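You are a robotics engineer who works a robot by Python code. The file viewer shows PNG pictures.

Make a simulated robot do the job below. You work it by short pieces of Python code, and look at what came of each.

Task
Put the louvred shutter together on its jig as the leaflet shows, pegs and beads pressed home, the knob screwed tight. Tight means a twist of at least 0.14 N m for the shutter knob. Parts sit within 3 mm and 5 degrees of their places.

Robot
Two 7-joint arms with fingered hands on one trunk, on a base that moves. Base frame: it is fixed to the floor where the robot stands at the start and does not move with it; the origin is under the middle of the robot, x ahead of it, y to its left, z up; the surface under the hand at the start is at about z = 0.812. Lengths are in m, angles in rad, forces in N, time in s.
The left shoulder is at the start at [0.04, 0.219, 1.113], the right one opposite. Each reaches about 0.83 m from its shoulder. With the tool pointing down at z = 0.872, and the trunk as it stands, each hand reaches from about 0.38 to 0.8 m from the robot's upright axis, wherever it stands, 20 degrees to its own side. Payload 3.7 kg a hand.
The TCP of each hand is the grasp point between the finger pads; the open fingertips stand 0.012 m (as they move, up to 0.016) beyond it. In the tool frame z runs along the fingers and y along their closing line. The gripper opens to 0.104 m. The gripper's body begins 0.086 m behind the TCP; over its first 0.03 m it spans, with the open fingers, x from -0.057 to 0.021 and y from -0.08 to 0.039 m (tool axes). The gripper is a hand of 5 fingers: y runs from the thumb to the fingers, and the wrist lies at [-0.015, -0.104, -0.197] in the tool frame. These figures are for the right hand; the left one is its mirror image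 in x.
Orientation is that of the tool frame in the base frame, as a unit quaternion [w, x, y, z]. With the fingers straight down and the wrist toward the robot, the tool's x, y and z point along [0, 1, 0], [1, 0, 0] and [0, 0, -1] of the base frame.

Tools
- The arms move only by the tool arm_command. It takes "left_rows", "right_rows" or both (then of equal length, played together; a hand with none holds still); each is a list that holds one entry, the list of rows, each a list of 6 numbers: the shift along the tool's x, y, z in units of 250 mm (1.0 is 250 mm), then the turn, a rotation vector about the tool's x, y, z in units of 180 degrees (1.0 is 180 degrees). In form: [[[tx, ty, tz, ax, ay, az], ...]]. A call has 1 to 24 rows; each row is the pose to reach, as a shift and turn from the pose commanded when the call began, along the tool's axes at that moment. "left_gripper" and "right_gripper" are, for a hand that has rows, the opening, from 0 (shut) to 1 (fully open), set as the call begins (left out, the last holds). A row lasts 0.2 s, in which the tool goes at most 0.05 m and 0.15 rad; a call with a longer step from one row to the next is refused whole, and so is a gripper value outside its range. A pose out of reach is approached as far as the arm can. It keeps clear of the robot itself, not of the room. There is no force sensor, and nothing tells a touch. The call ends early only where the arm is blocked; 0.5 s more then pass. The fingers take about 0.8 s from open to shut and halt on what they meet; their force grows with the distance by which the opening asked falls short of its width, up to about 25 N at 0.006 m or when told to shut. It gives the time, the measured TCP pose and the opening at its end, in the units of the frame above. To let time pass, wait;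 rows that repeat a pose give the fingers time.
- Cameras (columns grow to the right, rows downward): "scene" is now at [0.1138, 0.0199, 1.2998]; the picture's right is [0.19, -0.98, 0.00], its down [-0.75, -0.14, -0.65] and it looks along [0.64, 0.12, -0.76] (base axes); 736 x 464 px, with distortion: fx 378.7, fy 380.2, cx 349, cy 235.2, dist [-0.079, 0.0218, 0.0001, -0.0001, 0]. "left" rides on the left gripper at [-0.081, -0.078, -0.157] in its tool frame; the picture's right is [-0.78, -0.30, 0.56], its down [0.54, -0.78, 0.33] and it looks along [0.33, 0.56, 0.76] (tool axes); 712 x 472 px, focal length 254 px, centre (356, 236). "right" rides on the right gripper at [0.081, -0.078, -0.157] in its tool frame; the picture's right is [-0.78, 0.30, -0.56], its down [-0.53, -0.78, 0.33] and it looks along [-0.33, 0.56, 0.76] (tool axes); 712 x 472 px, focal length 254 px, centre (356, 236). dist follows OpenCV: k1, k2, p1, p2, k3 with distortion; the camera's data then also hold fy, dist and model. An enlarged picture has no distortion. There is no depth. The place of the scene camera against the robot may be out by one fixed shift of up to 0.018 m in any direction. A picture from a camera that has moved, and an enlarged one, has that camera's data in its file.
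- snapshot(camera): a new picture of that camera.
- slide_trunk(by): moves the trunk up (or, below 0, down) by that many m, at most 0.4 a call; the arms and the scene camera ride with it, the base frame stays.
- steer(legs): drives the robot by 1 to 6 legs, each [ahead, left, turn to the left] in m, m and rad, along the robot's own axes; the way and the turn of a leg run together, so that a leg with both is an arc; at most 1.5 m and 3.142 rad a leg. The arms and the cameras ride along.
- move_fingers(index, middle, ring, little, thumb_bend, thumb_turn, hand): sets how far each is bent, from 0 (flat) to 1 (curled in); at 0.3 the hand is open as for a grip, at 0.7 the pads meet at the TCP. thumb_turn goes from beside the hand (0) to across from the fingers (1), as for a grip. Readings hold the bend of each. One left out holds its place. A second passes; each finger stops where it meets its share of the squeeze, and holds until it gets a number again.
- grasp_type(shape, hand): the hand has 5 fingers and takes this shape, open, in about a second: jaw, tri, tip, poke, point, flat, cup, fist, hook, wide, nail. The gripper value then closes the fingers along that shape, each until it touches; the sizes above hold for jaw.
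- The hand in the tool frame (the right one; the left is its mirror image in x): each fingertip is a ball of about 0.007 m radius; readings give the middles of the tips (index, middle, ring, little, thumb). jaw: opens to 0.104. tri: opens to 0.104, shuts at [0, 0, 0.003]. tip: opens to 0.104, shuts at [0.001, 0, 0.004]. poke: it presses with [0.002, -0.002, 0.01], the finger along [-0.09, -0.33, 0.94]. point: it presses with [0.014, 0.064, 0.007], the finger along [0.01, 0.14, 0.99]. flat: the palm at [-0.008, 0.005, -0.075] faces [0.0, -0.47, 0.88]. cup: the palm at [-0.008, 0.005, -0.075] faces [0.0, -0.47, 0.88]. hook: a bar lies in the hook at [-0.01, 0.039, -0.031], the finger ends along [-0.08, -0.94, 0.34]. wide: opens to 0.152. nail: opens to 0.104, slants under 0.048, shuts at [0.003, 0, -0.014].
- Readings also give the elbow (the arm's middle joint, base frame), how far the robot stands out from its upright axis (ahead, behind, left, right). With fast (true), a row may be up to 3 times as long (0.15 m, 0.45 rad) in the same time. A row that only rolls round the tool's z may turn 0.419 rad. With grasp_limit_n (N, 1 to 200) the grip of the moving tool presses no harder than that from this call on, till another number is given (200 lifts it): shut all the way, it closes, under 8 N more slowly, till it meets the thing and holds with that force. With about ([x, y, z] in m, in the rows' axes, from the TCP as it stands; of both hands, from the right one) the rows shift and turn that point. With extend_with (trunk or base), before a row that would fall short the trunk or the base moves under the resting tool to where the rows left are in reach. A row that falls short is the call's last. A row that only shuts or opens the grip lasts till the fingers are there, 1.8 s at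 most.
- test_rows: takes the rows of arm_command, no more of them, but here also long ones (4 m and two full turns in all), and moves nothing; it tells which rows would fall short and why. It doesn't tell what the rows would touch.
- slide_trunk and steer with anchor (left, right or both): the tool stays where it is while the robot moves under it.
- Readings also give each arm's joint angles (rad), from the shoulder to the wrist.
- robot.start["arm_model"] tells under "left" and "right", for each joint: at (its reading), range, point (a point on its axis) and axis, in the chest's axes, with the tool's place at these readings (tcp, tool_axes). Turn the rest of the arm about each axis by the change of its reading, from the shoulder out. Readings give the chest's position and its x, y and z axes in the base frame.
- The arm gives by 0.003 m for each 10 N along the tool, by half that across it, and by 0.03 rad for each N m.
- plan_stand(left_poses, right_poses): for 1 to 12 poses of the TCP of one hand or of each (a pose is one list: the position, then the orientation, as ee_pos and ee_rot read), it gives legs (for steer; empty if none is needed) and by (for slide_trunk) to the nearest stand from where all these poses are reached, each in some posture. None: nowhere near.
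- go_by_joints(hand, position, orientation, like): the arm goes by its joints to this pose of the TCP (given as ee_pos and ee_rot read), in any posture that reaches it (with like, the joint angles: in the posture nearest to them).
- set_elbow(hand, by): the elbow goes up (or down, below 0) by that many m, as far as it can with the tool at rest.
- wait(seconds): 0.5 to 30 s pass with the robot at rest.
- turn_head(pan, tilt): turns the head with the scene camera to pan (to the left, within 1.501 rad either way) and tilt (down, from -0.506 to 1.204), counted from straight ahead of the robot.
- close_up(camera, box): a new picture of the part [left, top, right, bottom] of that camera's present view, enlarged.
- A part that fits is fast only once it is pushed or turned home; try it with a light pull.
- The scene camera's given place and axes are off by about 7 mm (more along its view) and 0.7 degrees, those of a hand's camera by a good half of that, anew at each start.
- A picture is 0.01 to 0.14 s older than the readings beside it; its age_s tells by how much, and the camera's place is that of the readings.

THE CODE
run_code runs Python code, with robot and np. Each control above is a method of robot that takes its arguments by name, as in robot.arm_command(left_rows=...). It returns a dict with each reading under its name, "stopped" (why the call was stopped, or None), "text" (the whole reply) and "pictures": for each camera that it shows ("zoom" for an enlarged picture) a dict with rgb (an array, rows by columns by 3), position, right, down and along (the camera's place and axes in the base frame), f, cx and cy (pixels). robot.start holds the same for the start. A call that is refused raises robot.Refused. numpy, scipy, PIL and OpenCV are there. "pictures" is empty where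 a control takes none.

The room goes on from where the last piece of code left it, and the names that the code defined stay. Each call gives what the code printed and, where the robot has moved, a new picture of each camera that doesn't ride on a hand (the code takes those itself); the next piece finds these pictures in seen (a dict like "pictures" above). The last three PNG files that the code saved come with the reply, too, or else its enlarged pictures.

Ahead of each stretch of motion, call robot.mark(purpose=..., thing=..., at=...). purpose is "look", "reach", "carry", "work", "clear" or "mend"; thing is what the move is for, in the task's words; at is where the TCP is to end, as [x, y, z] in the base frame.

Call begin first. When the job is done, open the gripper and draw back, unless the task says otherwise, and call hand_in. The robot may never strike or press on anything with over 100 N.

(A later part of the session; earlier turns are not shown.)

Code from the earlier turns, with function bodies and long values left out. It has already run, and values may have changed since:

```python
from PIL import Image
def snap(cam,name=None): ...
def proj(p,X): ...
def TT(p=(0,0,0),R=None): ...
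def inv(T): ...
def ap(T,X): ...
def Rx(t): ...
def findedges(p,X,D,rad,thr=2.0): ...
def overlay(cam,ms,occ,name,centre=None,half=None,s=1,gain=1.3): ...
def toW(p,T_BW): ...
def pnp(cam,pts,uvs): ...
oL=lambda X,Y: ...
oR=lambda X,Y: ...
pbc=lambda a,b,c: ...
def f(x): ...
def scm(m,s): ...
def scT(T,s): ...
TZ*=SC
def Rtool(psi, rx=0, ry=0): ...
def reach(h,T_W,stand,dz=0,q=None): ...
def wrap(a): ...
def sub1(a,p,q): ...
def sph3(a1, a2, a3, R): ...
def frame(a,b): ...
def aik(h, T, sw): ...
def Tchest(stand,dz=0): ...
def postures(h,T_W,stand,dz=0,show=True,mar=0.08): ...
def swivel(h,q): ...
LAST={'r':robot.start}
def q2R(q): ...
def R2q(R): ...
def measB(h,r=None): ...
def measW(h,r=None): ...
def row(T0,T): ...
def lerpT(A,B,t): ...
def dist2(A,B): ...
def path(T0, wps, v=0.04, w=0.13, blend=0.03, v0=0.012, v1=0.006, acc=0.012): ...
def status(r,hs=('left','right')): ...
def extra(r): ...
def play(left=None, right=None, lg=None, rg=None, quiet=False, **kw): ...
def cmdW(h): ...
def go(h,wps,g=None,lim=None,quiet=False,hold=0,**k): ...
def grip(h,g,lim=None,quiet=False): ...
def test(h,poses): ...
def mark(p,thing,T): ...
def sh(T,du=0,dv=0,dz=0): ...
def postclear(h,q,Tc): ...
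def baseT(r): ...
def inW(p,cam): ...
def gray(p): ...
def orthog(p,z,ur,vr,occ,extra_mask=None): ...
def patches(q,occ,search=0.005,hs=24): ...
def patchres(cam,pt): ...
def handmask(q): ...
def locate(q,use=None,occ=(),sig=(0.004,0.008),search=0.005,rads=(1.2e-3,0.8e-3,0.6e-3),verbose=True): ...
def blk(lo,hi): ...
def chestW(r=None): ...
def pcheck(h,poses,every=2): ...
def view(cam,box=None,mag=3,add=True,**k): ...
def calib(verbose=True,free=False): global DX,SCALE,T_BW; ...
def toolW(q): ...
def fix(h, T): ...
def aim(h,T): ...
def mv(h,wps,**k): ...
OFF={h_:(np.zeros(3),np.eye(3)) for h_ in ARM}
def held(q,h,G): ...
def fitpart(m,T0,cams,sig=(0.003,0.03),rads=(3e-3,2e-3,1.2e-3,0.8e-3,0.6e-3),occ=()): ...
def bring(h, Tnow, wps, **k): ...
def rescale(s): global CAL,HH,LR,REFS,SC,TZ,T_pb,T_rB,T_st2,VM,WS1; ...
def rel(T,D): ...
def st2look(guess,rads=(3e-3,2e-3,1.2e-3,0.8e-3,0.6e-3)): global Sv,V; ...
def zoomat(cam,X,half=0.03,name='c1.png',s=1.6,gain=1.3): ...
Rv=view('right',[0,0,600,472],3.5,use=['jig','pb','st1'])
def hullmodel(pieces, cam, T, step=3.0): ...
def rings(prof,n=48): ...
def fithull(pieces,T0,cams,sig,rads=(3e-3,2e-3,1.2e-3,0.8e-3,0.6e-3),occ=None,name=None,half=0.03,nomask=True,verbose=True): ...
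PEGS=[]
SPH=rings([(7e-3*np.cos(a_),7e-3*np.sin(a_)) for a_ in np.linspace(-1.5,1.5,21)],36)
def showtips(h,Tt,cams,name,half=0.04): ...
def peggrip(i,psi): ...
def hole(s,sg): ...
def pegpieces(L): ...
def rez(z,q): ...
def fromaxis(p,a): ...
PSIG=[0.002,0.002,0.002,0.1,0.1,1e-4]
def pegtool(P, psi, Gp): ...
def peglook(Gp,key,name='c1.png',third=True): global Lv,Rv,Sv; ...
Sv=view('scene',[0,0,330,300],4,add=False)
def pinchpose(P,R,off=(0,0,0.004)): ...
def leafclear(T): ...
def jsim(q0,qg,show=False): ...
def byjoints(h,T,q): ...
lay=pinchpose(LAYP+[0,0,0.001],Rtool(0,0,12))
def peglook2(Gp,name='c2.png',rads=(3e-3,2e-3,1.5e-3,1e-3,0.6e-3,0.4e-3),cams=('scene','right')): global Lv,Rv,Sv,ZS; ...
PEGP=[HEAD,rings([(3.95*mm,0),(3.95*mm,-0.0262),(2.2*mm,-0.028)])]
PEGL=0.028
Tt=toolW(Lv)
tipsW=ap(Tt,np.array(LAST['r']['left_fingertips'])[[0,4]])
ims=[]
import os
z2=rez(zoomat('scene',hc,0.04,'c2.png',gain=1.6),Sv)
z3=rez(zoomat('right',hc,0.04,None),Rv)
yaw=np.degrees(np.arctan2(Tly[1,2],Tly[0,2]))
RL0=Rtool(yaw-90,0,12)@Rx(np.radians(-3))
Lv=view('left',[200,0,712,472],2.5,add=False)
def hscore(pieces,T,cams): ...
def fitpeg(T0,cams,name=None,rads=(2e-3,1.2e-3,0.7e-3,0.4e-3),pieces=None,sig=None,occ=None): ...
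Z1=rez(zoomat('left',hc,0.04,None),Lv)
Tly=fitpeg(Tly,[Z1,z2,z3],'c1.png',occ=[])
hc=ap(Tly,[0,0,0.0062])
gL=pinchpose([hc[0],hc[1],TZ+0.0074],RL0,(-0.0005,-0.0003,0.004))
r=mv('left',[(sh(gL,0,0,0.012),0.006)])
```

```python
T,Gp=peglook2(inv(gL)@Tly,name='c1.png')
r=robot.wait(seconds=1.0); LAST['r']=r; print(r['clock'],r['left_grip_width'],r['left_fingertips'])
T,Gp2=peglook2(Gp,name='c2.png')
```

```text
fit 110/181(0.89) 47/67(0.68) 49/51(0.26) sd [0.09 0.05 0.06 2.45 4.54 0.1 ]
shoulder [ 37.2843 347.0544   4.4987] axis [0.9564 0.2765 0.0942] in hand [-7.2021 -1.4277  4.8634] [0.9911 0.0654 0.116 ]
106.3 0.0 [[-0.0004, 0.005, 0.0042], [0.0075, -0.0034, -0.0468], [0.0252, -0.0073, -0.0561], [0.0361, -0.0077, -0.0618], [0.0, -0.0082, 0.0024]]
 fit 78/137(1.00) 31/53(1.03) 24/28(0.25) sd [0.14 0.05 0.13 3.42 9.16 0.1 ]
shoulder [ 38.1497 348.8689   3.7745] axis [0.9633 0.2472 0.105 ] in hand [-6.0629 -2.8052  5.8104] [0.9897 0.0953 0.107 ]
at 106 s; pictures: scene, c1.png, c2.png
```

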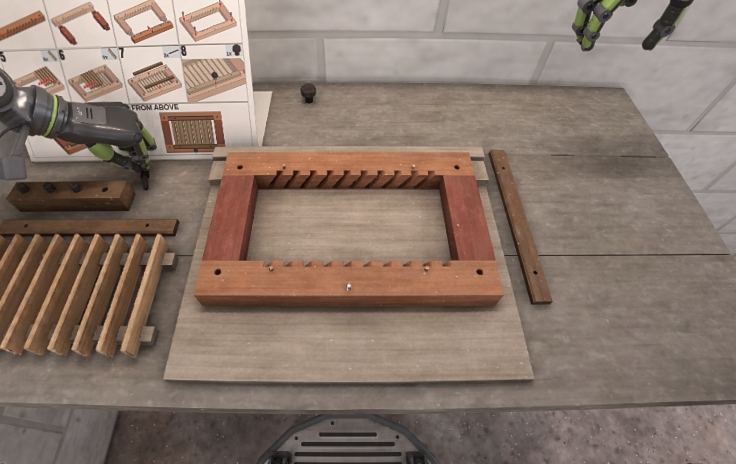

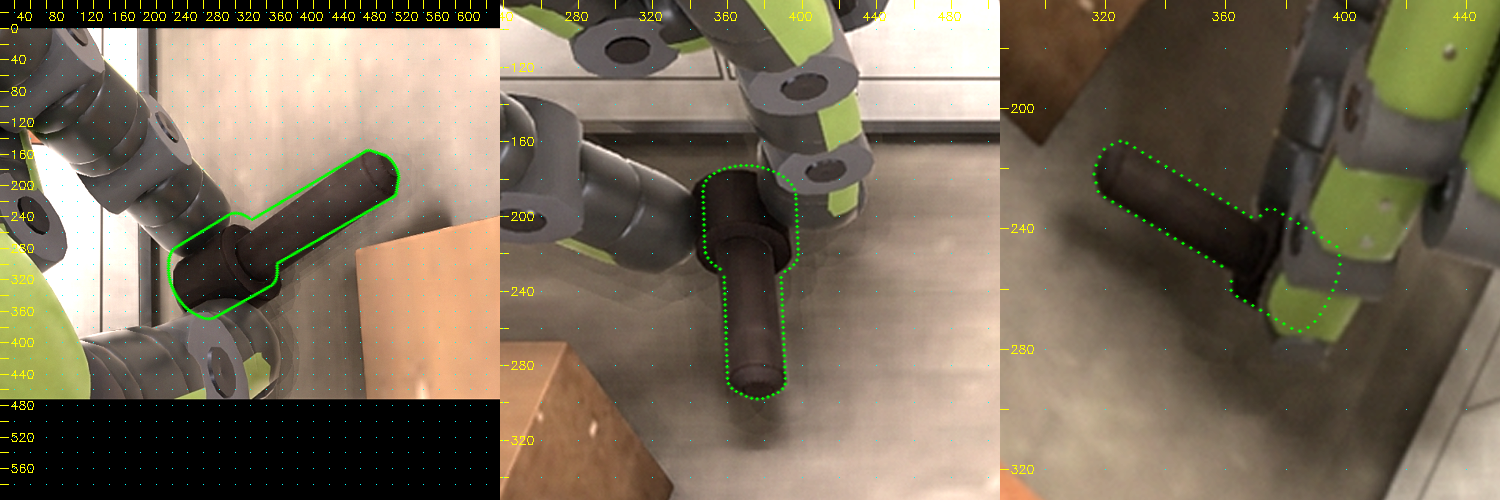

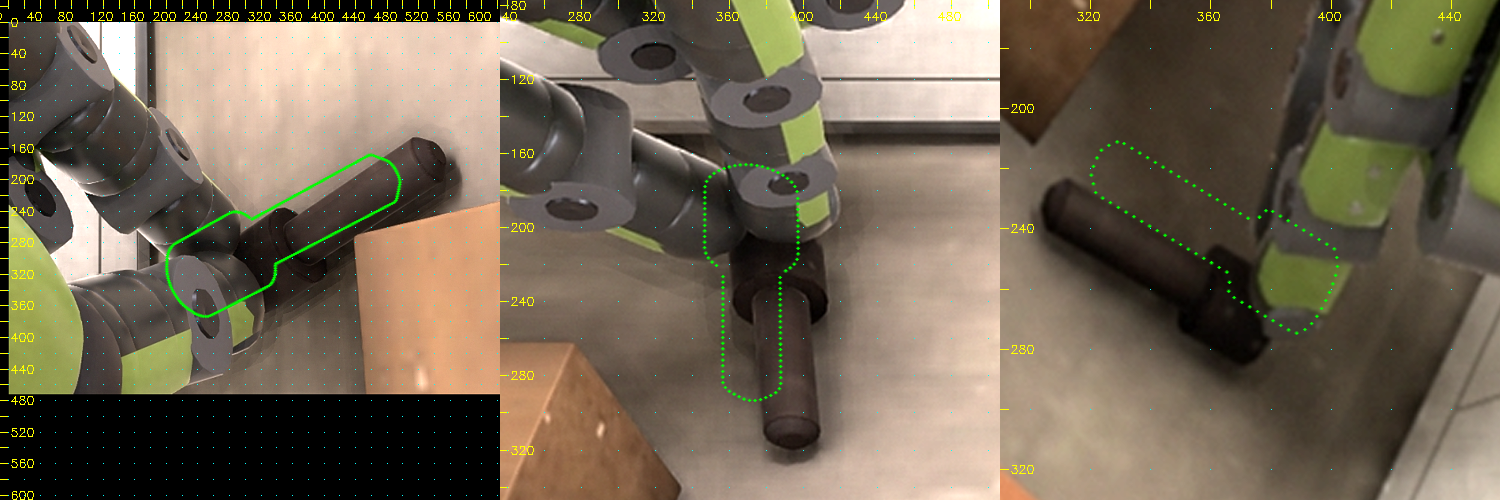

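```python
def peggrip(i,psi): return TT([PEGS[i][0,3],PEGS[i][1,3],0.0218+0.0130],Rtool(psi))@TT([0,-0.001,0])
gP=peggrip(1,-30); OFF['left']=(np.array([0.0005,0.0005,0.0003]),np.eye(3))
mark('reach','peg',gP)
r=mv('left',[(sh(gL,-0.01,0.0,0.055),0.02),sh(gP,-0.005,-0.01,0.05)],quiet=True)
r=robot.grasp_type(shape='tri',hand='left'); LAST['r']=r
r=mv('left',[(sh(gP,0,0,0.03),0.01),(sh(gP,0,0,0.012),0.007)],g=0.26,lim=5,quiet=True)
Lv=view('left',[200,0,712,472],2.5,add=False); print(rel(toolW(Lv),gP)); fix('left',toolW(Lv))
r=mv('left',[(gP,0.007)],quiet=True)
r=grip('left',0.075,lim=5); print(r['left_fingertips'])
r=mv('left',[(sh(gP,0,0,0.012),0.006)]); print(r['left_fingertips'])
zoomat('left',toolW(Lv)[:3,3],0.04,'c1.png',gain=1.8)
r=robot.wait(seconds=2.0); LAST['r']=r; print(r['clock'],r['left_grip_width'],r['left_fingertips'])
zoomat('left',toolW(Lv)[:3,3],0.04,'c2.png',gain=1.8); zoomat('scene',toolW(Lv)[:3,3],0.04,'c3.png',gain=1.8);
```

```text
left patches 23 (0.42) edges 365/387 (0.33 px) shiftW [ 0.45  0.5  -0.89] [-0.    0.01 -0.07] vs patch only [-0.8  0.1  0.6  0.4  3.7 -0.6] sd [0.21 0.29 0.15 0.98 0.87 0.36]
off mm [ 1.22  0.66 11.55] deg [ 0.2   0.13 -0.14]
  offset [-0.7 -0.2  0.7] [-0.2  -0.13  0.14]
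["left joints allow a turn about the tool's z of: [2.443, -3.316]"]
t 113.8 stopped None out [0.622, 0.374, 0.586, 0.501] chest z 1.1108
  left W [-16.  431.2  35.5] err [ 1.1 -0.2 -0.1] [-0.03 -0.23 -0.26] grip 0.0095 q [ 1.06  1.4  -1.18  1.59  1.77 -0.85 -0.47] elb [-0.39  0.53  0.27]
[[-0.0085, 0.0114, 0.004], [0.0093, 0.0103, 0.003], [0.0253, -0.0075, -0.0576], [0.0362, -0.0077, -0.0649], [-0.0004, -0.0121, 0.0031]]
["left joints allow a turn about the tool's z of: [2.443, -3.316]"]
t 114.9 stopped None out [0.622, 0.374, 0.587, 0.5] chest z 1.1108
  left W [-16.7 431.3  48. ] err [ 0.3 -0.1  0.4] [-0.03 -0.23 -0.26] grip 0.0089 q [ 1.08  1.41 -1.17  1.6   1.76 -0.88 -0.45] elb [-0.39  0.53  0.27]
[[-0.0085, 0.0114, 0.004], [0.0089, 0.0093, 0.0039], [0.0246, -0.0066, -0.0611], [0.0363, -0.0071, -0.0656], [0.0001, -0.0123, 0.0027]]
116.9 0.0088 [[-0.0085, 0.0114, 0.004], [0.0089, 0.0093, 0.0039], [0.0246, -0.0066, -0.0611], [0.0363, -0.0071, -0.0656], [0.0001, -0.0123, 0.0027]]
at 117 s; pictures: scene, c1.png, c2.png, c3.png
```

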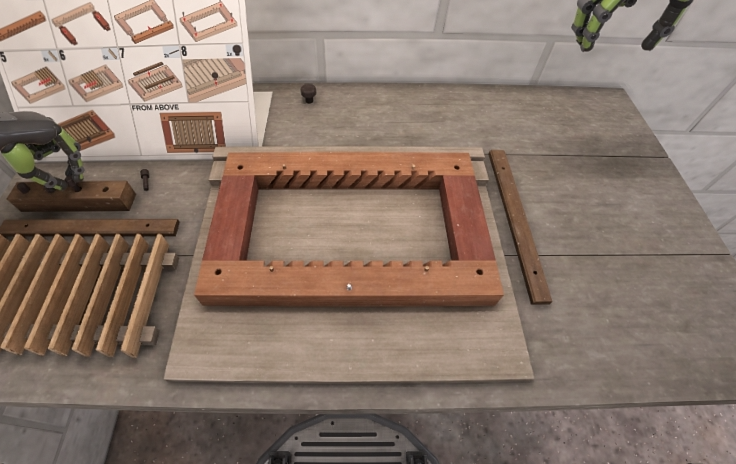

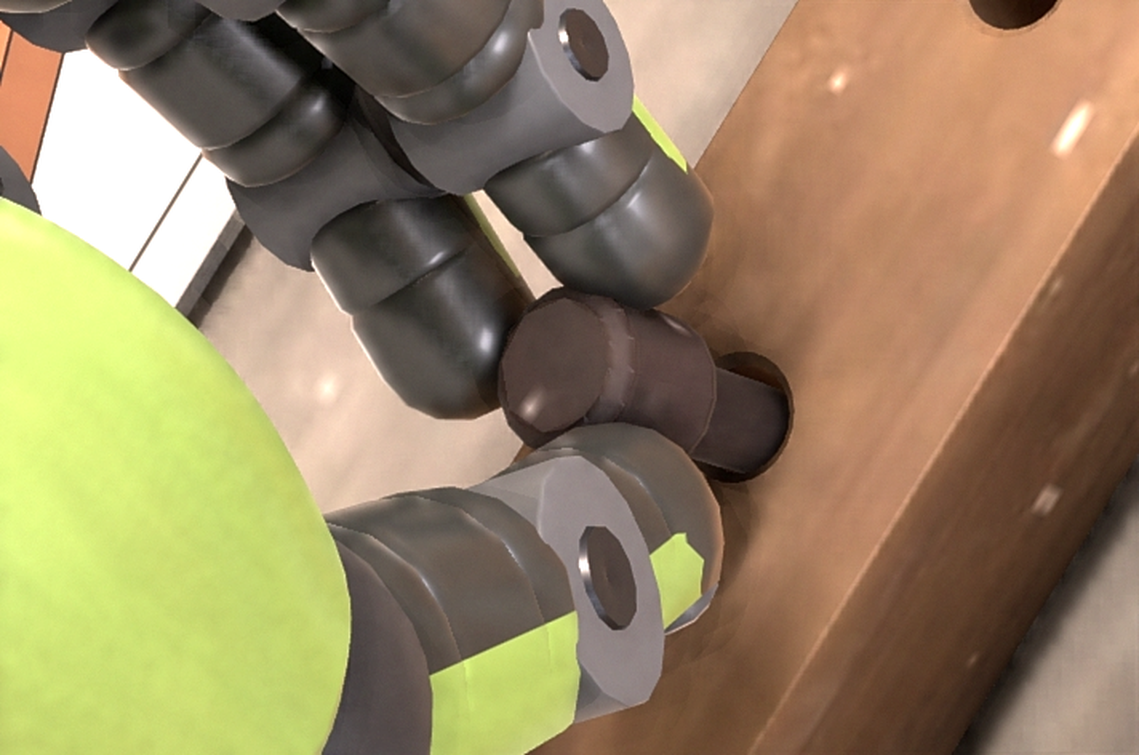

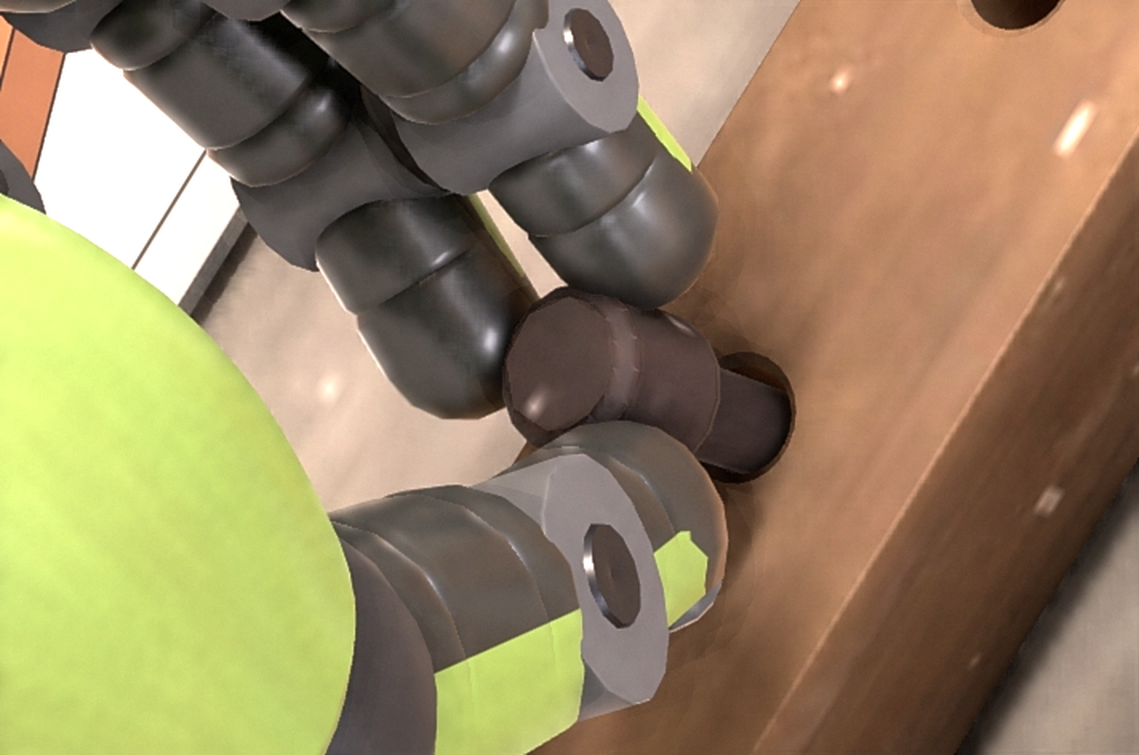

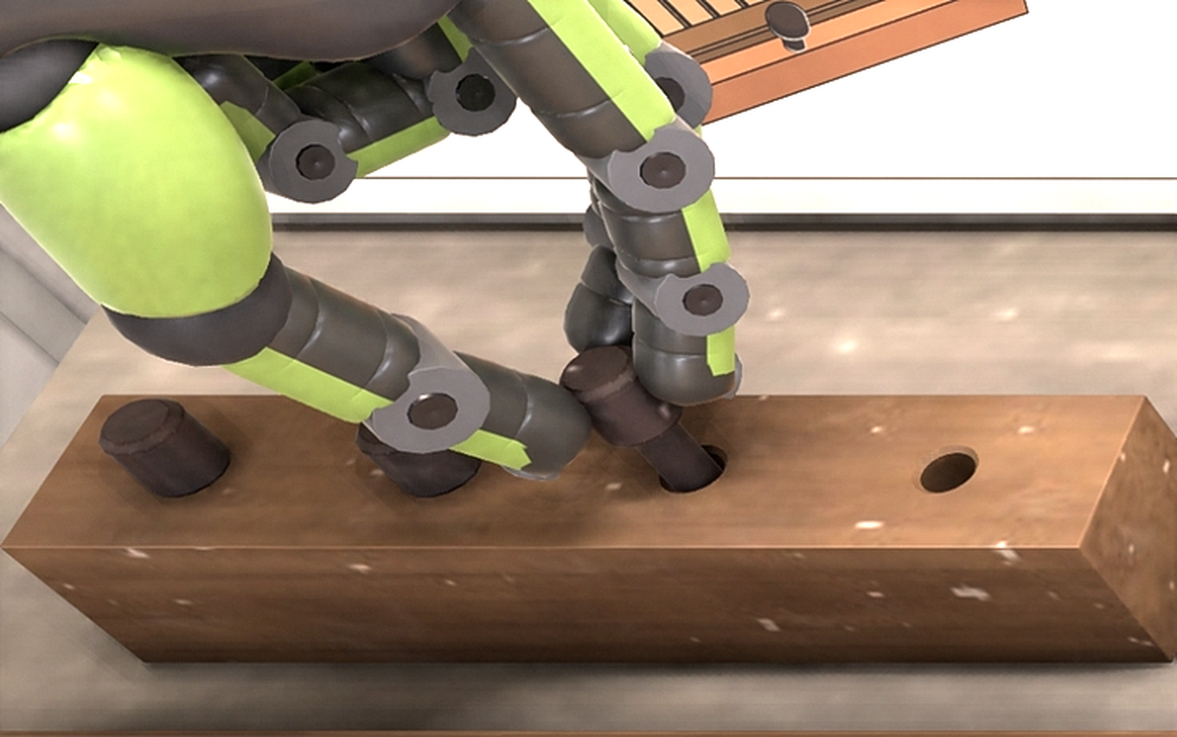

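```python
Gp=inv(gP)@PEGS[1]; key=(1,-1); psi=-45
H=hole(*key); hv=pegtool(H+[0,0,PEGL+0.006],psi,Gp)
mark('carry','peg',H+[0,0,0.013])
r=mv('left',[(sh(gP,0,0,0.036),0.012),(sh(gP,0,-0.01,0.068),0.025),sh(hv,0,0.02,0.024),(hv,0.012)]); print(r['left_fingertips'])
def peglook(Gp,key,name='c1.png',cams=('scene','right')):
    global Lv,Sv,Rv,ZS
    Lv=view('left',[240,40,712,472],2.2,add=False); Tg=toolW(Lv)@Gp; c_=ap(Tg,[0,0,-0.008]); ZS=[rez(zoomat('left',c_,0.04,None),Lv)]
    if 'scene' in cams: Sv=view('scene',[150,130,560,390],2.5,add=False,verbose=False); ZS.append(rez(zoomat('scene',c_,0.04,None),Sv))
    if 'right' in cams: Rv=view('right',[60,0,420,280],3,add=False,verbose=False); ZS.append(rez(zoomat('right',c_,0.04,None),Rv))
    T=fitpeg(Tg,ZS,name,rads=(3e-3,2e-3,1.2e-3,0.7e-3)); H=hole(*key); G=inv(toolW(Lv))@T
    print('tip off',((ap(T,[0,0,-PEGL])-H)*1000).round(2),'axis deg',np.degrees(T[:2,2]).round(1),'shoulder',((T[:3,3]-H)*1000).round(2),'in hand',G[:3,3]*1000,G[:3,2])
    return T,G
T,Gp=peglook(Gp,key)
```

```text
["left joints allow a turn about the tool's z of: [1.222, -1.222]"]
t 122.2 stopped None out [0.622, 0.373, 0.272, 0.503] chest z 1.1111
  left W [  15.7 -169.8   80.3] err [ 0.2  0.5 -1.8] [0.11 0.03 0.08] grip 0.0062 q [ 1.41 -0.02 -1.41  1.3   1.03 -1.12  0.58] elb [-0.15  0.19  0.25]
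[[-0.0092, 0.0097, 0.0039], [0.0092, 0.0107, 0.0042], [0.0231, -0.0069, -0.0572], [0.0354, -0.0088, -0.0635], [0.0, -0.012, 0.0029]]
  left patches 105 (0.36) edges 394/452 (0.62 px) shiftW [-0.79 -1.02 -0.73] [ 0.08 -0.04  0.  ] vs patch only [ 0. -0. -0. -0. -0. -0.] sd [0.08 0.08 0.04 0.2  0.24 0.16]
 fit 106/157(0.49) 74/75(0.30) 63/68(0.49) sd [0.06 0.04 0.09 2.27 2.89 0.1 ]
tip off [0.27 0.58 4.45] axis deg [-0.1 -0.6] shoulder [ 0.21  0.3  32.45] in hand [ 1.5508 -0.1278 13.6325] [-0.0078  0.0075 -0.9999]
at 122 s; pictures: scene, c1.png
```

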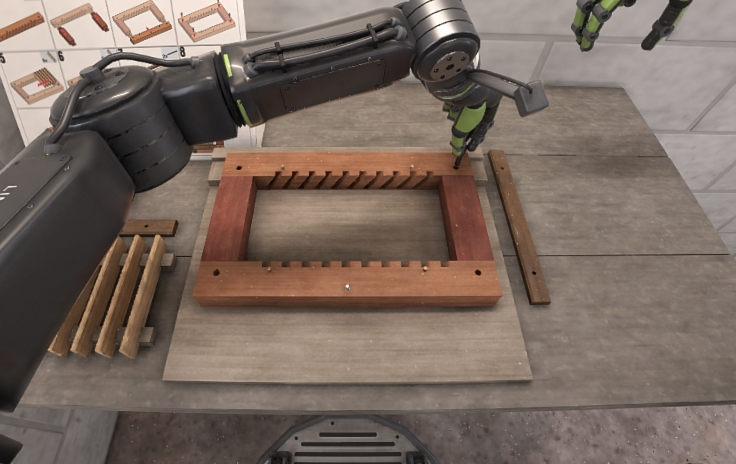

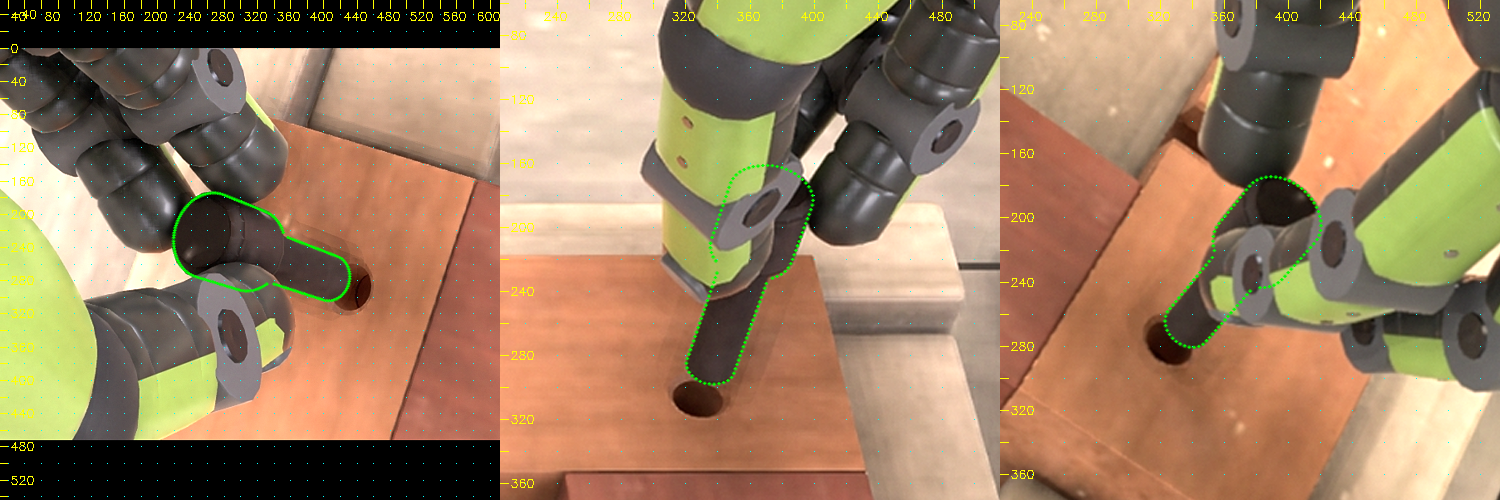

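```python
mark('work','peg',H+[0,0,0.013])
def pegdown(T,H,z_end=0.0005):
    Dp=TT(H,T[:3,:3]); tip=ap(T,[0,0,-PEGL]); d=H-(tip+T[:3,3])/2; C=sh(cmdW('left'),d[0],d[1],0); h0=T[2,3]-H[2]
    zs=[PEGL+0.001,PEGL-0.003,PEGL-0.008,0.013,0.007,0.003,z_end]
    return play(left=[sh(C,0,0,z_-h0) for z_ in zs])
r=pegdown(T,H); print(r['left_fingertips'])
T,G_=peglook(Gp,key)
```

```text
["left joints allow a turn about the tool's z of: [1.047, -1.222]"]
t 124.0 stopped None out [0.622, 0.374, 0.272, 0.503] chest z 1.1111
  left W [  13.  -170.1   49.4] err [-2.2  0.6 -0.8] [0.11 0.03 0.08] grip 0.0075 q [ 1.35 -0.02 -1.44  1.3   0.98 -1.08  0.6 ] elb [-0.15  0.19  0.23]
[[-0.0092, 0.0097, 0.0039], [0.0092, 0.0107, 0.0042], [0.0235, -0.0072, -0.0564], [0.0354, -0.0088, -0.0635], [-0.0002, -0.0105, 0.0034]]
  left patches 92 (0.38) edges 355/405 (0.69 px) shiftW [-0.49 -0.98 -1.31] [-0.03  0.03 -0.05] vs patch only [-0.1  0.1  0.   0.2  0.2 -0. ] sd [0.08 0.08 0.04 0.22 0.25 0.18]
 fit 48/73(0.92) 18/25(0.79) 19/27(0.50) sd [ 0.23  0.1   0.2  12.83 26.24  0.1 ]
tip off [ -0.22   2.03 -21.42] axis deg [ 0.3 -2. ] shoulder [-0.08  1.04  6.56] in hand [3.0337 0.824  8.4078] [-0.0209  0.0307 -0.9993]
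at 124 s; pictures: scene, c1.png
```

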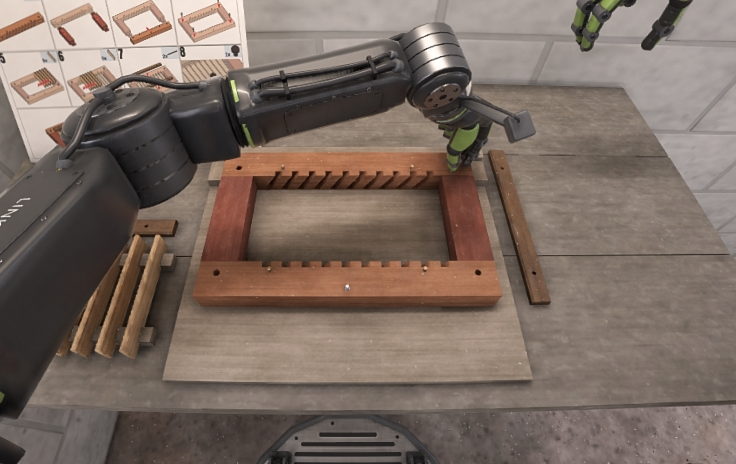

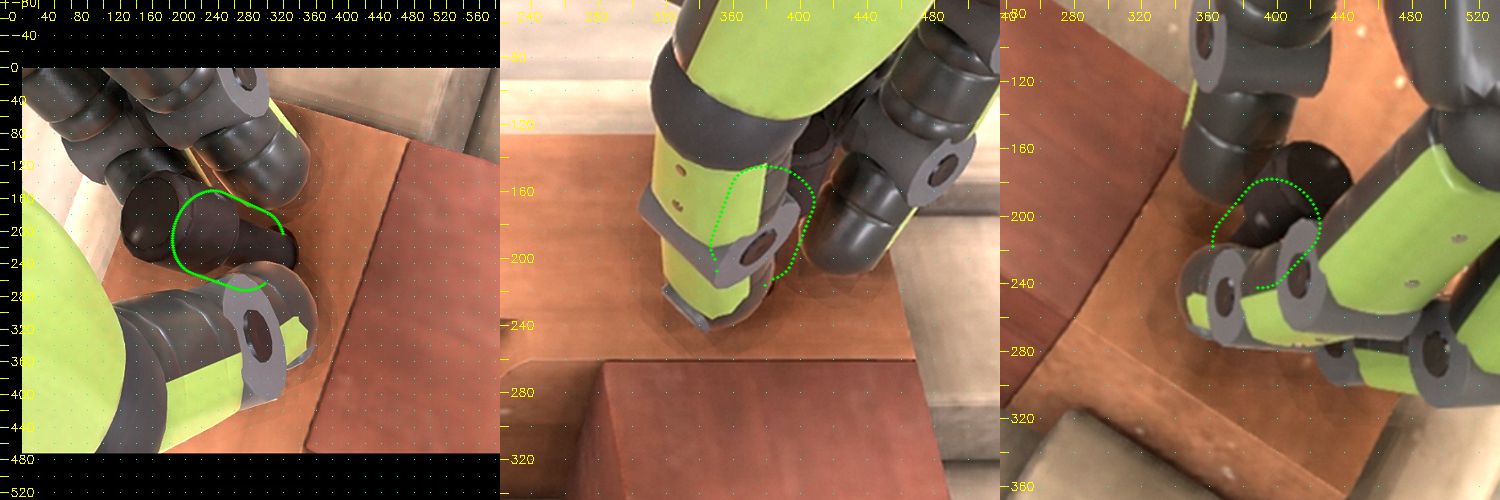

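```python
def pegfetch(i,psi=-30):
    global Lv,gP
    gP=peggrip(i,psi); C=cmdW('left')
    mark('reach','peg',gP); OFF['left']=(np.array([-0.0007,-0.0002,0.0007]),np.eye(3))
    r=grip('left',0.26,quiet=True)
    r=mv('left',[(sh(C,0,0,0.05),0.02),sh(gP,0,-0.02,0.062),(sh(gP,0,0,0.014),0.012)],quiet=True)
    Lv=view('left',[200,0,712,472],2.5,add=False); print(rel(toolW(Lv),gP)); fix('left',toolW(Lv))
    r=mv('left',[(gP,0.007)],quiet=True)
    r=grip('left',0.072,lim=5); print(r['left_fingertips'])
    return r
def pegcarry(i,key,psi):
    Gp=inv(gP)@PEGS[i]; H=hole(*key); hv=pegtool(H+[0,0,PEGL+0.007],psi,Gp)
    mark('carry','peg',H+[0,0,0.028])
    r=mv('left',[(sh(gP,0,0,0.036),0.012),(sh(gP,0,-0.01,0.072),0.025),sh(hv,0,0.02,0.026),(hv,0.012)]); print(r['left_fingertips'])
    return peglook(Gp,key)
r=pegfetch(2)
zoomat('left',PEGS[2][:3,3],0.04,'c1.png',gain=1.8); zoomat('scene',hole(1,-1)+[0,0,0.01],0.03,'c2.png');
```

```text
left patches 23 (0.35) edges 258/284 (0.45 px) shiftW [-0.2   0.59 -2.19] [-0.08  0.01 -0.1 ] vs patch only [-0.1  0.6  1.1  2.8  1.6 -0.9] sd [0.25 0.4  0.26 1.36 1.02 0.47]
off mm [ 0.02 -0.03 14.9 ] deg [-0.23  0.08 -0.1 ]
  offset [-0.7 -0.2 -0.2] [ 0.23 -0.08  0.1 ]
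["left joints allow a turn about the tool's z of: [1.571, -3.84]"]
t 132.6 stopped None out [0.622, 0.372, 0.594, 0.5] chest z 1.1136
  left W [-16.4 476.5  33.9] err [ 0.8  0.3 -0.7] [ 0.04  0.31 -0.22] grip 0.0116 q [ 1.09  1.4  -1.23  1.44  1.88 -0.89 -0.65] elb [-0.39  0.53  0.28]
[[-0.0081, 0.0113, 0.004], [0.0091, 0.0111, 0.0022], [0.0257, -0.0077, -0.059], [0.0362, -0.0079, -0.065], [0.0005, -0.0116, 0.0019]]
at 133 s; pictures: scene, c1.png, c2.png
```

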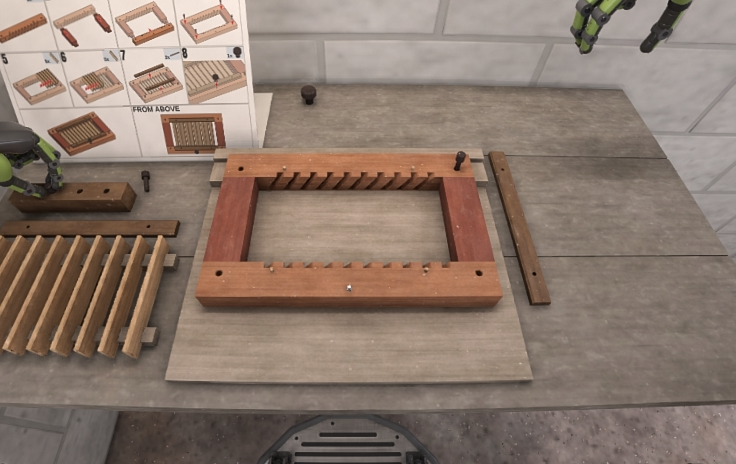

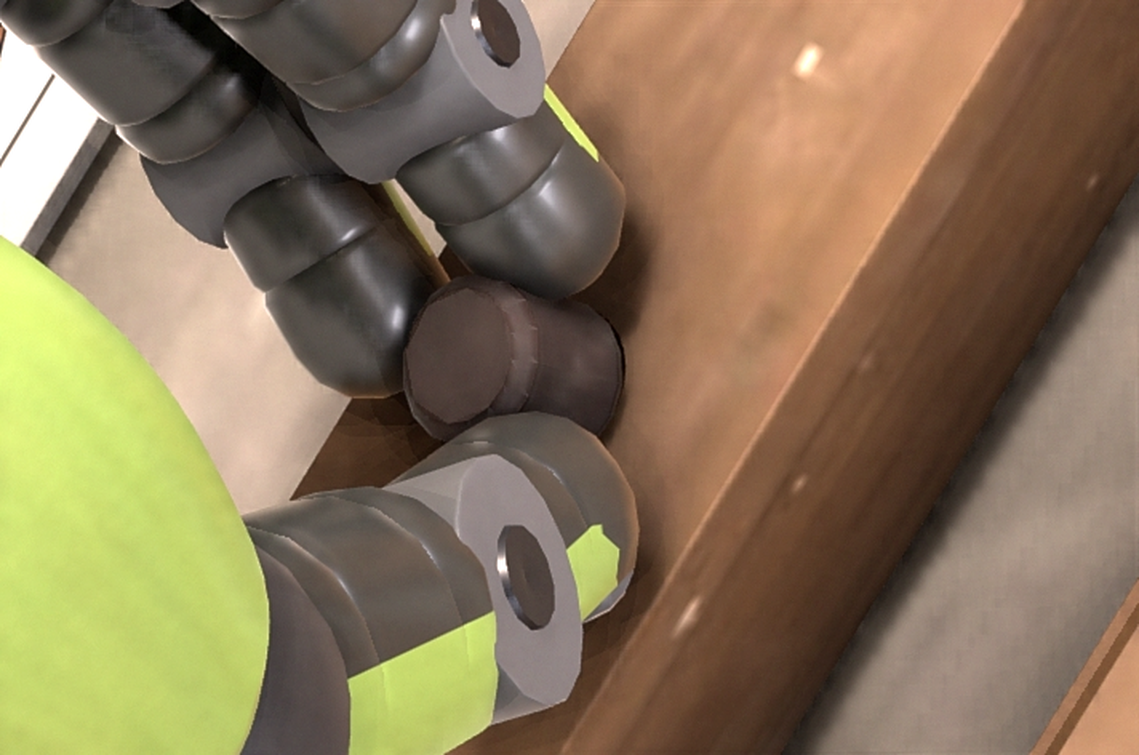

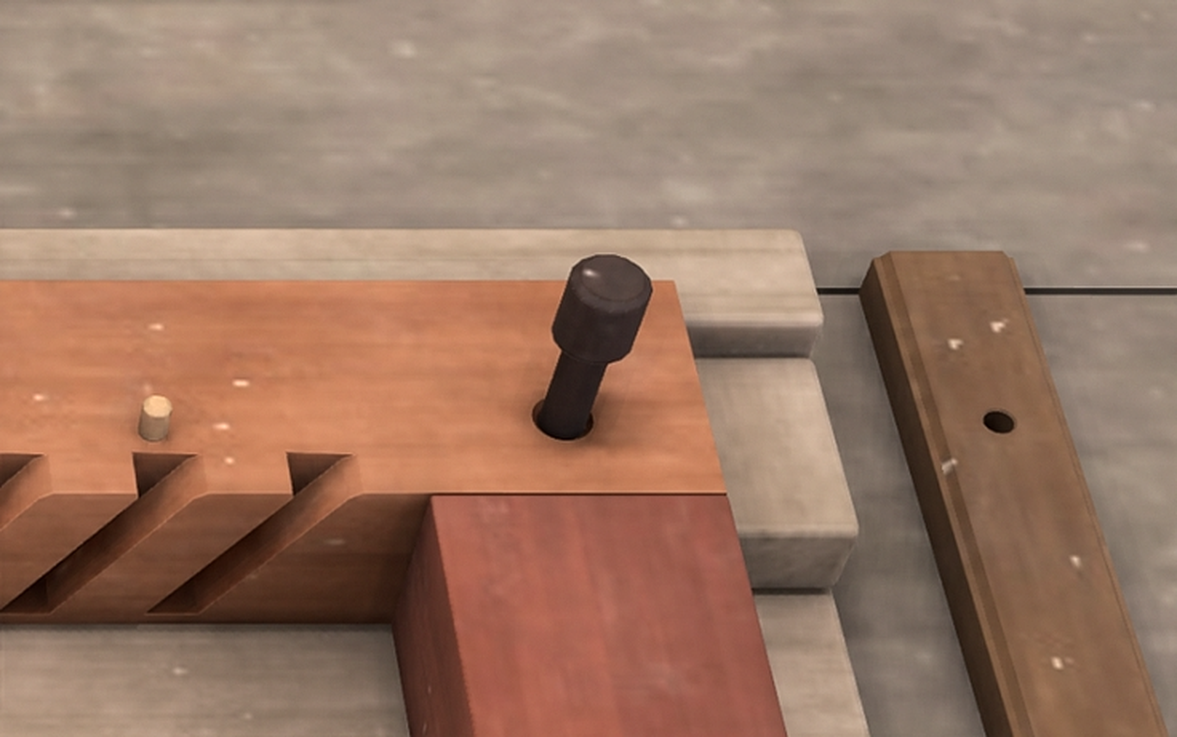

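```python
key=(2,-1); T,Gp=pegcarry(2,key,-55)
```

```text
["left joints allow a turn about the tool's z of: [2.269, -1.396]"]
t 138.3 stopped None out [0.622, 0.374, 0.274, 0.503] chest z 1.111
  left W [-169.4 -168.5   81. ] err [-0.4  1.  -0.4] [ 0.09 -0.03 -0.03] grip 0.0102 q [ 1.35  0.02 -1.46  1.94  0.88 -1.36  0.94] elb [-0.15  0.2   0.23]
[[-0.0093, 0.0101, 0.0041], [0.0091, 0.0111, 0.0022], [0.025, -0.0062, -0.063], [0.0364, -0.0073, -0.0674], [-0.0002, -0.0108, 0.0014]]
  left patches 257 (0.36) edges 353/381 (0.47 px) shiftW [-1.8   0.48 -0.72] [ 0.11 -0.09 -0.09] vs patch only [-0.  0.  0.  0.  0.  0.] sd [0.05 0.05 0.03 0.13 0.12 0.08]
 fit 123/165(0.52) 62/71(0.44) 61/66(0.35) sd [0.06 0.04 0.08 2.03 3.11 0.1 ]
tip off [-0.9   0.12  6.81] axis deg [1.4 1. ] shoulder [-0.2   0.63 34.79] in hand [ 1.2153  0.7716 12.1311] [ 0.038  -0.0014 -0.9993]
at 138 s; pictures: scene, c1.png
```

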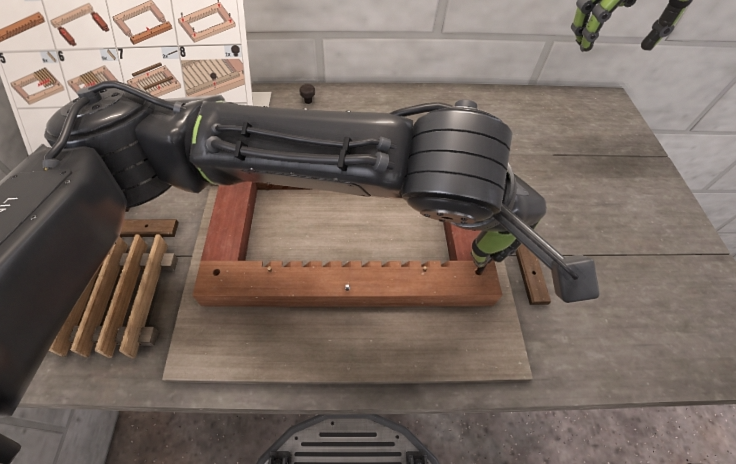

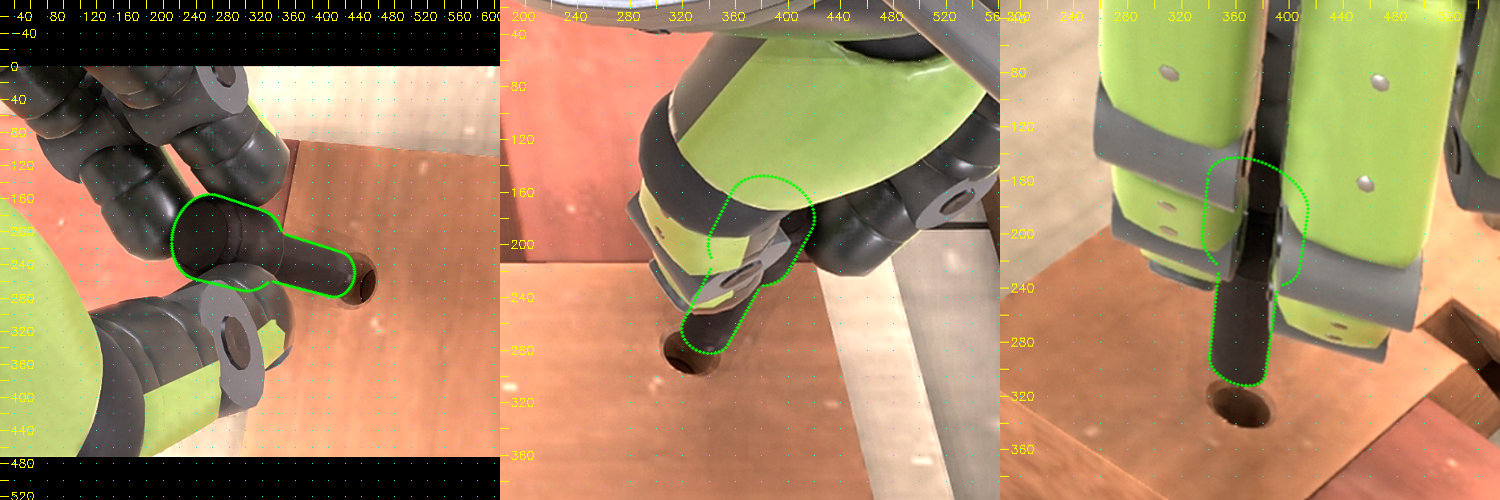

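```python
def pegdown(T,H,z_end=0.009):
    tip=ap(T,[0,0,-PEGL]); d=H-(tip+T[:3,3])/2; C=sh(cmdW('left'),d[0],d[1],0); h0=T[2,3]-H[2]
    return play(left=[sh(C,0,0,z_-h0) for z_ in [PEGL+0.002,PEGL-0.002,PEGL-0.007,0.015,z_end]])
H=hole(*key); mark('work','peg',H+[0,0,0.022])
r=pegdown(T,H)
zoomat('left',H+[0,0,0.015],0.04,'c1.png',gain=1.6)
```

```text
["left joints allow a turn about the tool's z of: [2.269, -1.396]"]
t 139.8 stopped None out [0.622, 0.374, 0.275, 0.503] chest z 1.1111
  left W [-167.2 -169.4   57.5] err [1.2 0.5 1.9] [ 0.09 -0.03 -0.03] grip 0.0099 q [ 1.31  0.03 -1.5   1.93  0.83 -1.32  0.94] elb [-0.15  0.21  0.22]
at 140 s; pictures: scene, c1.png
```

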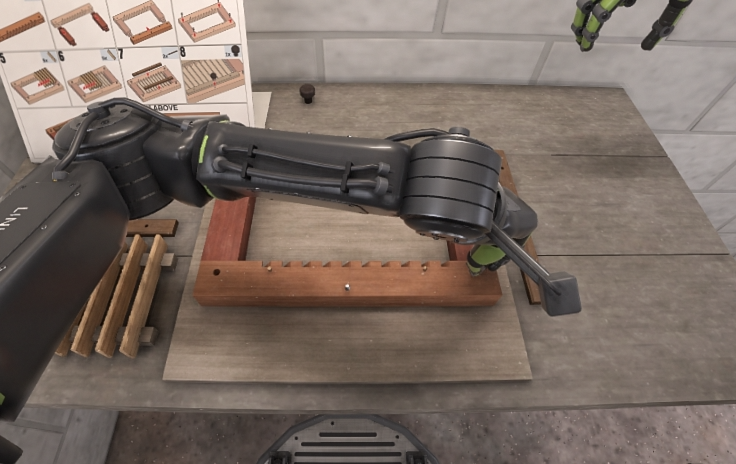

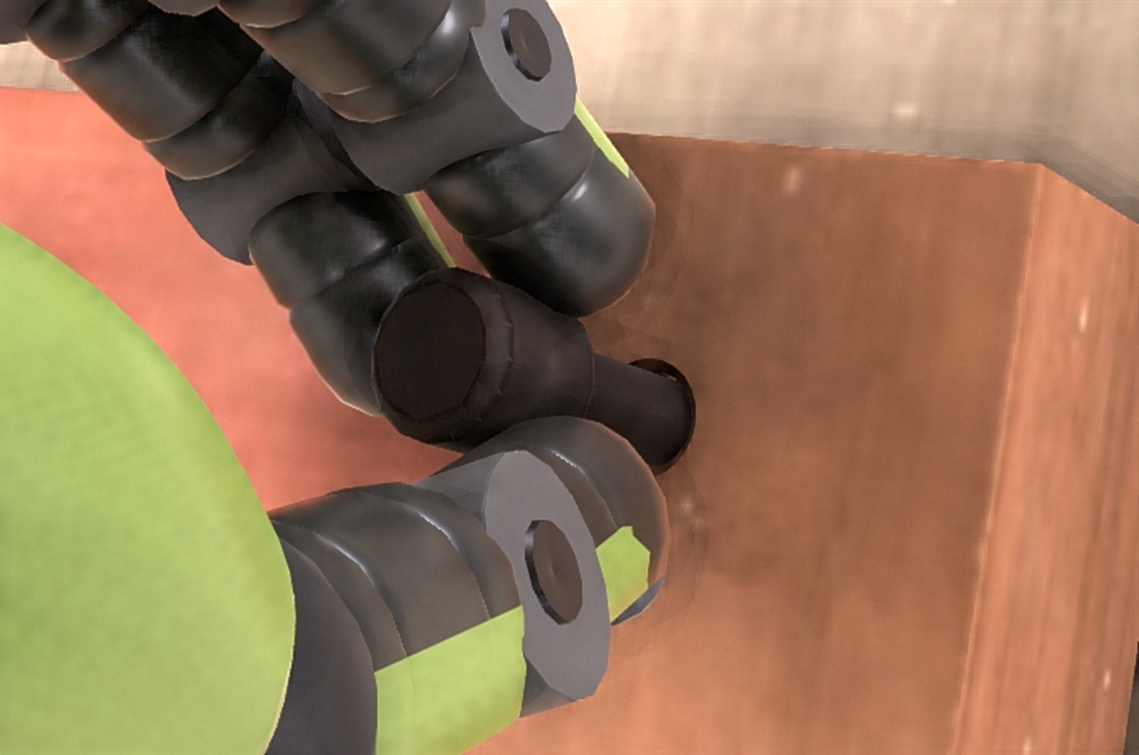

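```python
r=pegfetch(3,-25)
assert 0.006<r['left_grip_width']<0.014
key=(2,1); T,Gp=pegcarry(3,key,-65)
```

```text
left patches 20 (0.40) edges 222/226 (0.35 px) shiftW [ 1.03  1.26 -0.94] [-0.23  0.06 -0.2 ] vs patch only [-0.7  1.3  2.   5.8  4.8 -1.4] sd [0.36 0.39 0.38 1.45 1.53 0.52]
off mm [ 0.73 -0.06 13.22] deg [-0.42  0.06 -0.15]
  offset [-1.4 -0.1  1.5] [ 0.42 -0.06  0.15]
["left joints allow a turn about the tool's z of: [1.047, -3.491]"]
t 149.5 stopped None out [0.622, 0.373, 0.632, 0.5] chest z 1.1129
  left W [-18.1 521.9  37.6] err [-0.4  0.7  1.3] [-0.11  0.2  -0.05] grip 0.0094 q [ 1.04  1.41 -1.16  1.33  1.91 -0.91 -0.69] elb [-0.4   0.53  0.28]
[[-0.0086, 0.0117, 0.0041], [0.0093, 0.0107, 0.0044], [0.0248, -0.0075, -0.0602], [0.0361, -0.0071, -0.0656], [0.0002, -0.0109, 0.0026]]
["left joints allow a turn about the tool's z of: [3.491, -0.349]"]
t 153.8 stopped None out [0.622, 0.373, 0.587, 0.501] chest z 1.115
  left W [-171.8  171.3   84.3] err [-2.5 -1.2  1.3] [-0.04  0.09 -0.06] grip 0.0075 q [ 1.18  1.3  -1.23  2.39  1.51 -0.98 -0.07] elb [-0.36  0.52  0.27]
[[-0.0087, 0.0112, 0.0046], [0.0092, 0.011, 0.0036], [0.0248, -0.0071, -0.0555], [0.0369, -0.009, -0.0623], [-0.0004, -0.0118, 0.0028]]
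  left patches 195 (0.32) edges 1024/1126 (0.37 px) shiftW [-1.67 -0.26 -0.6 ] [-0.03 -0.08 -0.03] vs patch only [ 0. -0.  0. -0. -0.  0.] sd [0.05 0.06 0.04 0.15 0.14 0.09]
 fit 65/83(0.50) 34/46(0.68) 23/32(0.43) sd [0.08 0.06 0.14 3.1  3.76 0.1 ]
tip off [-2.09 -0.36  1.86] axis deg [-1.4 -0.6] shoulder [-2.78 -0.66 29.85] in hand [ 0.2634  1.3048 19.3712] [-0.0174 -0.0048 -0.9998]
at 154 s; pictures: scene, c1.png
```

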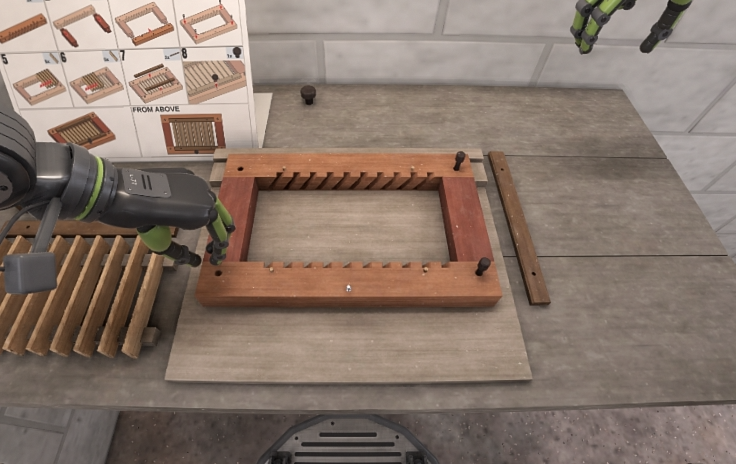

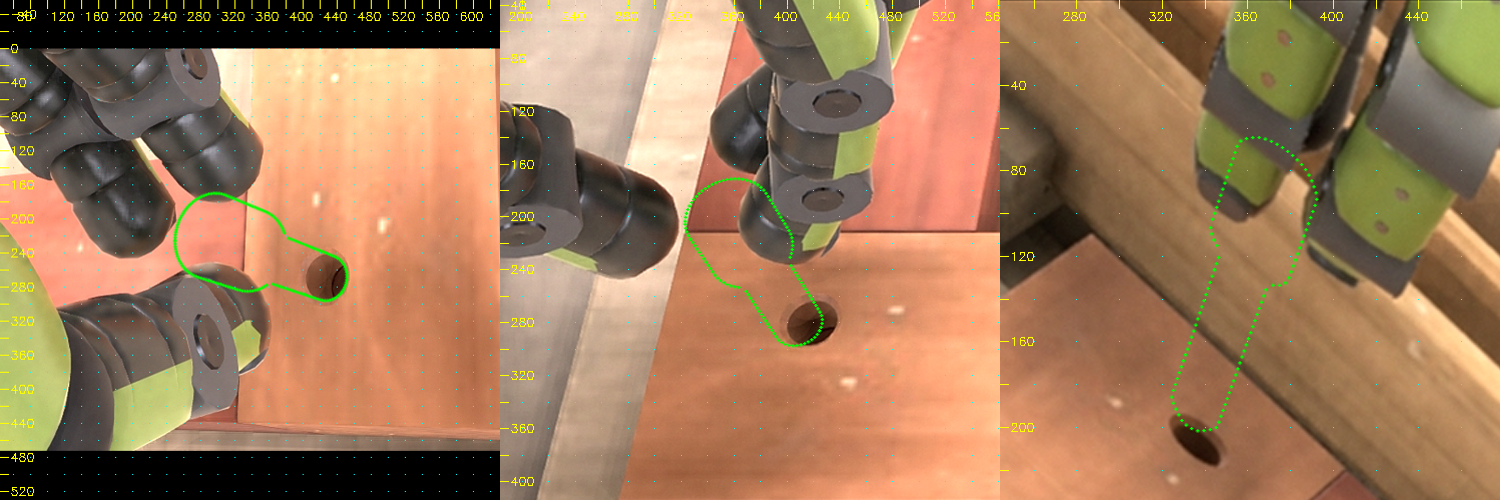

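```python
zoomat('right',[-0.015,0.46,0.02],0.12,'c1.png',gain=1.5); zoomat('scene',[-0.015,0.46,0.02],0.12,'c2.png',gain=1.5); Image.fromarray(snap('left')['rgb']).resize((1424,944),Image.LANCZOS).save('c3.png')
```

```text
at 154 s; pictures: c1.png, c2.png, c3.png
```

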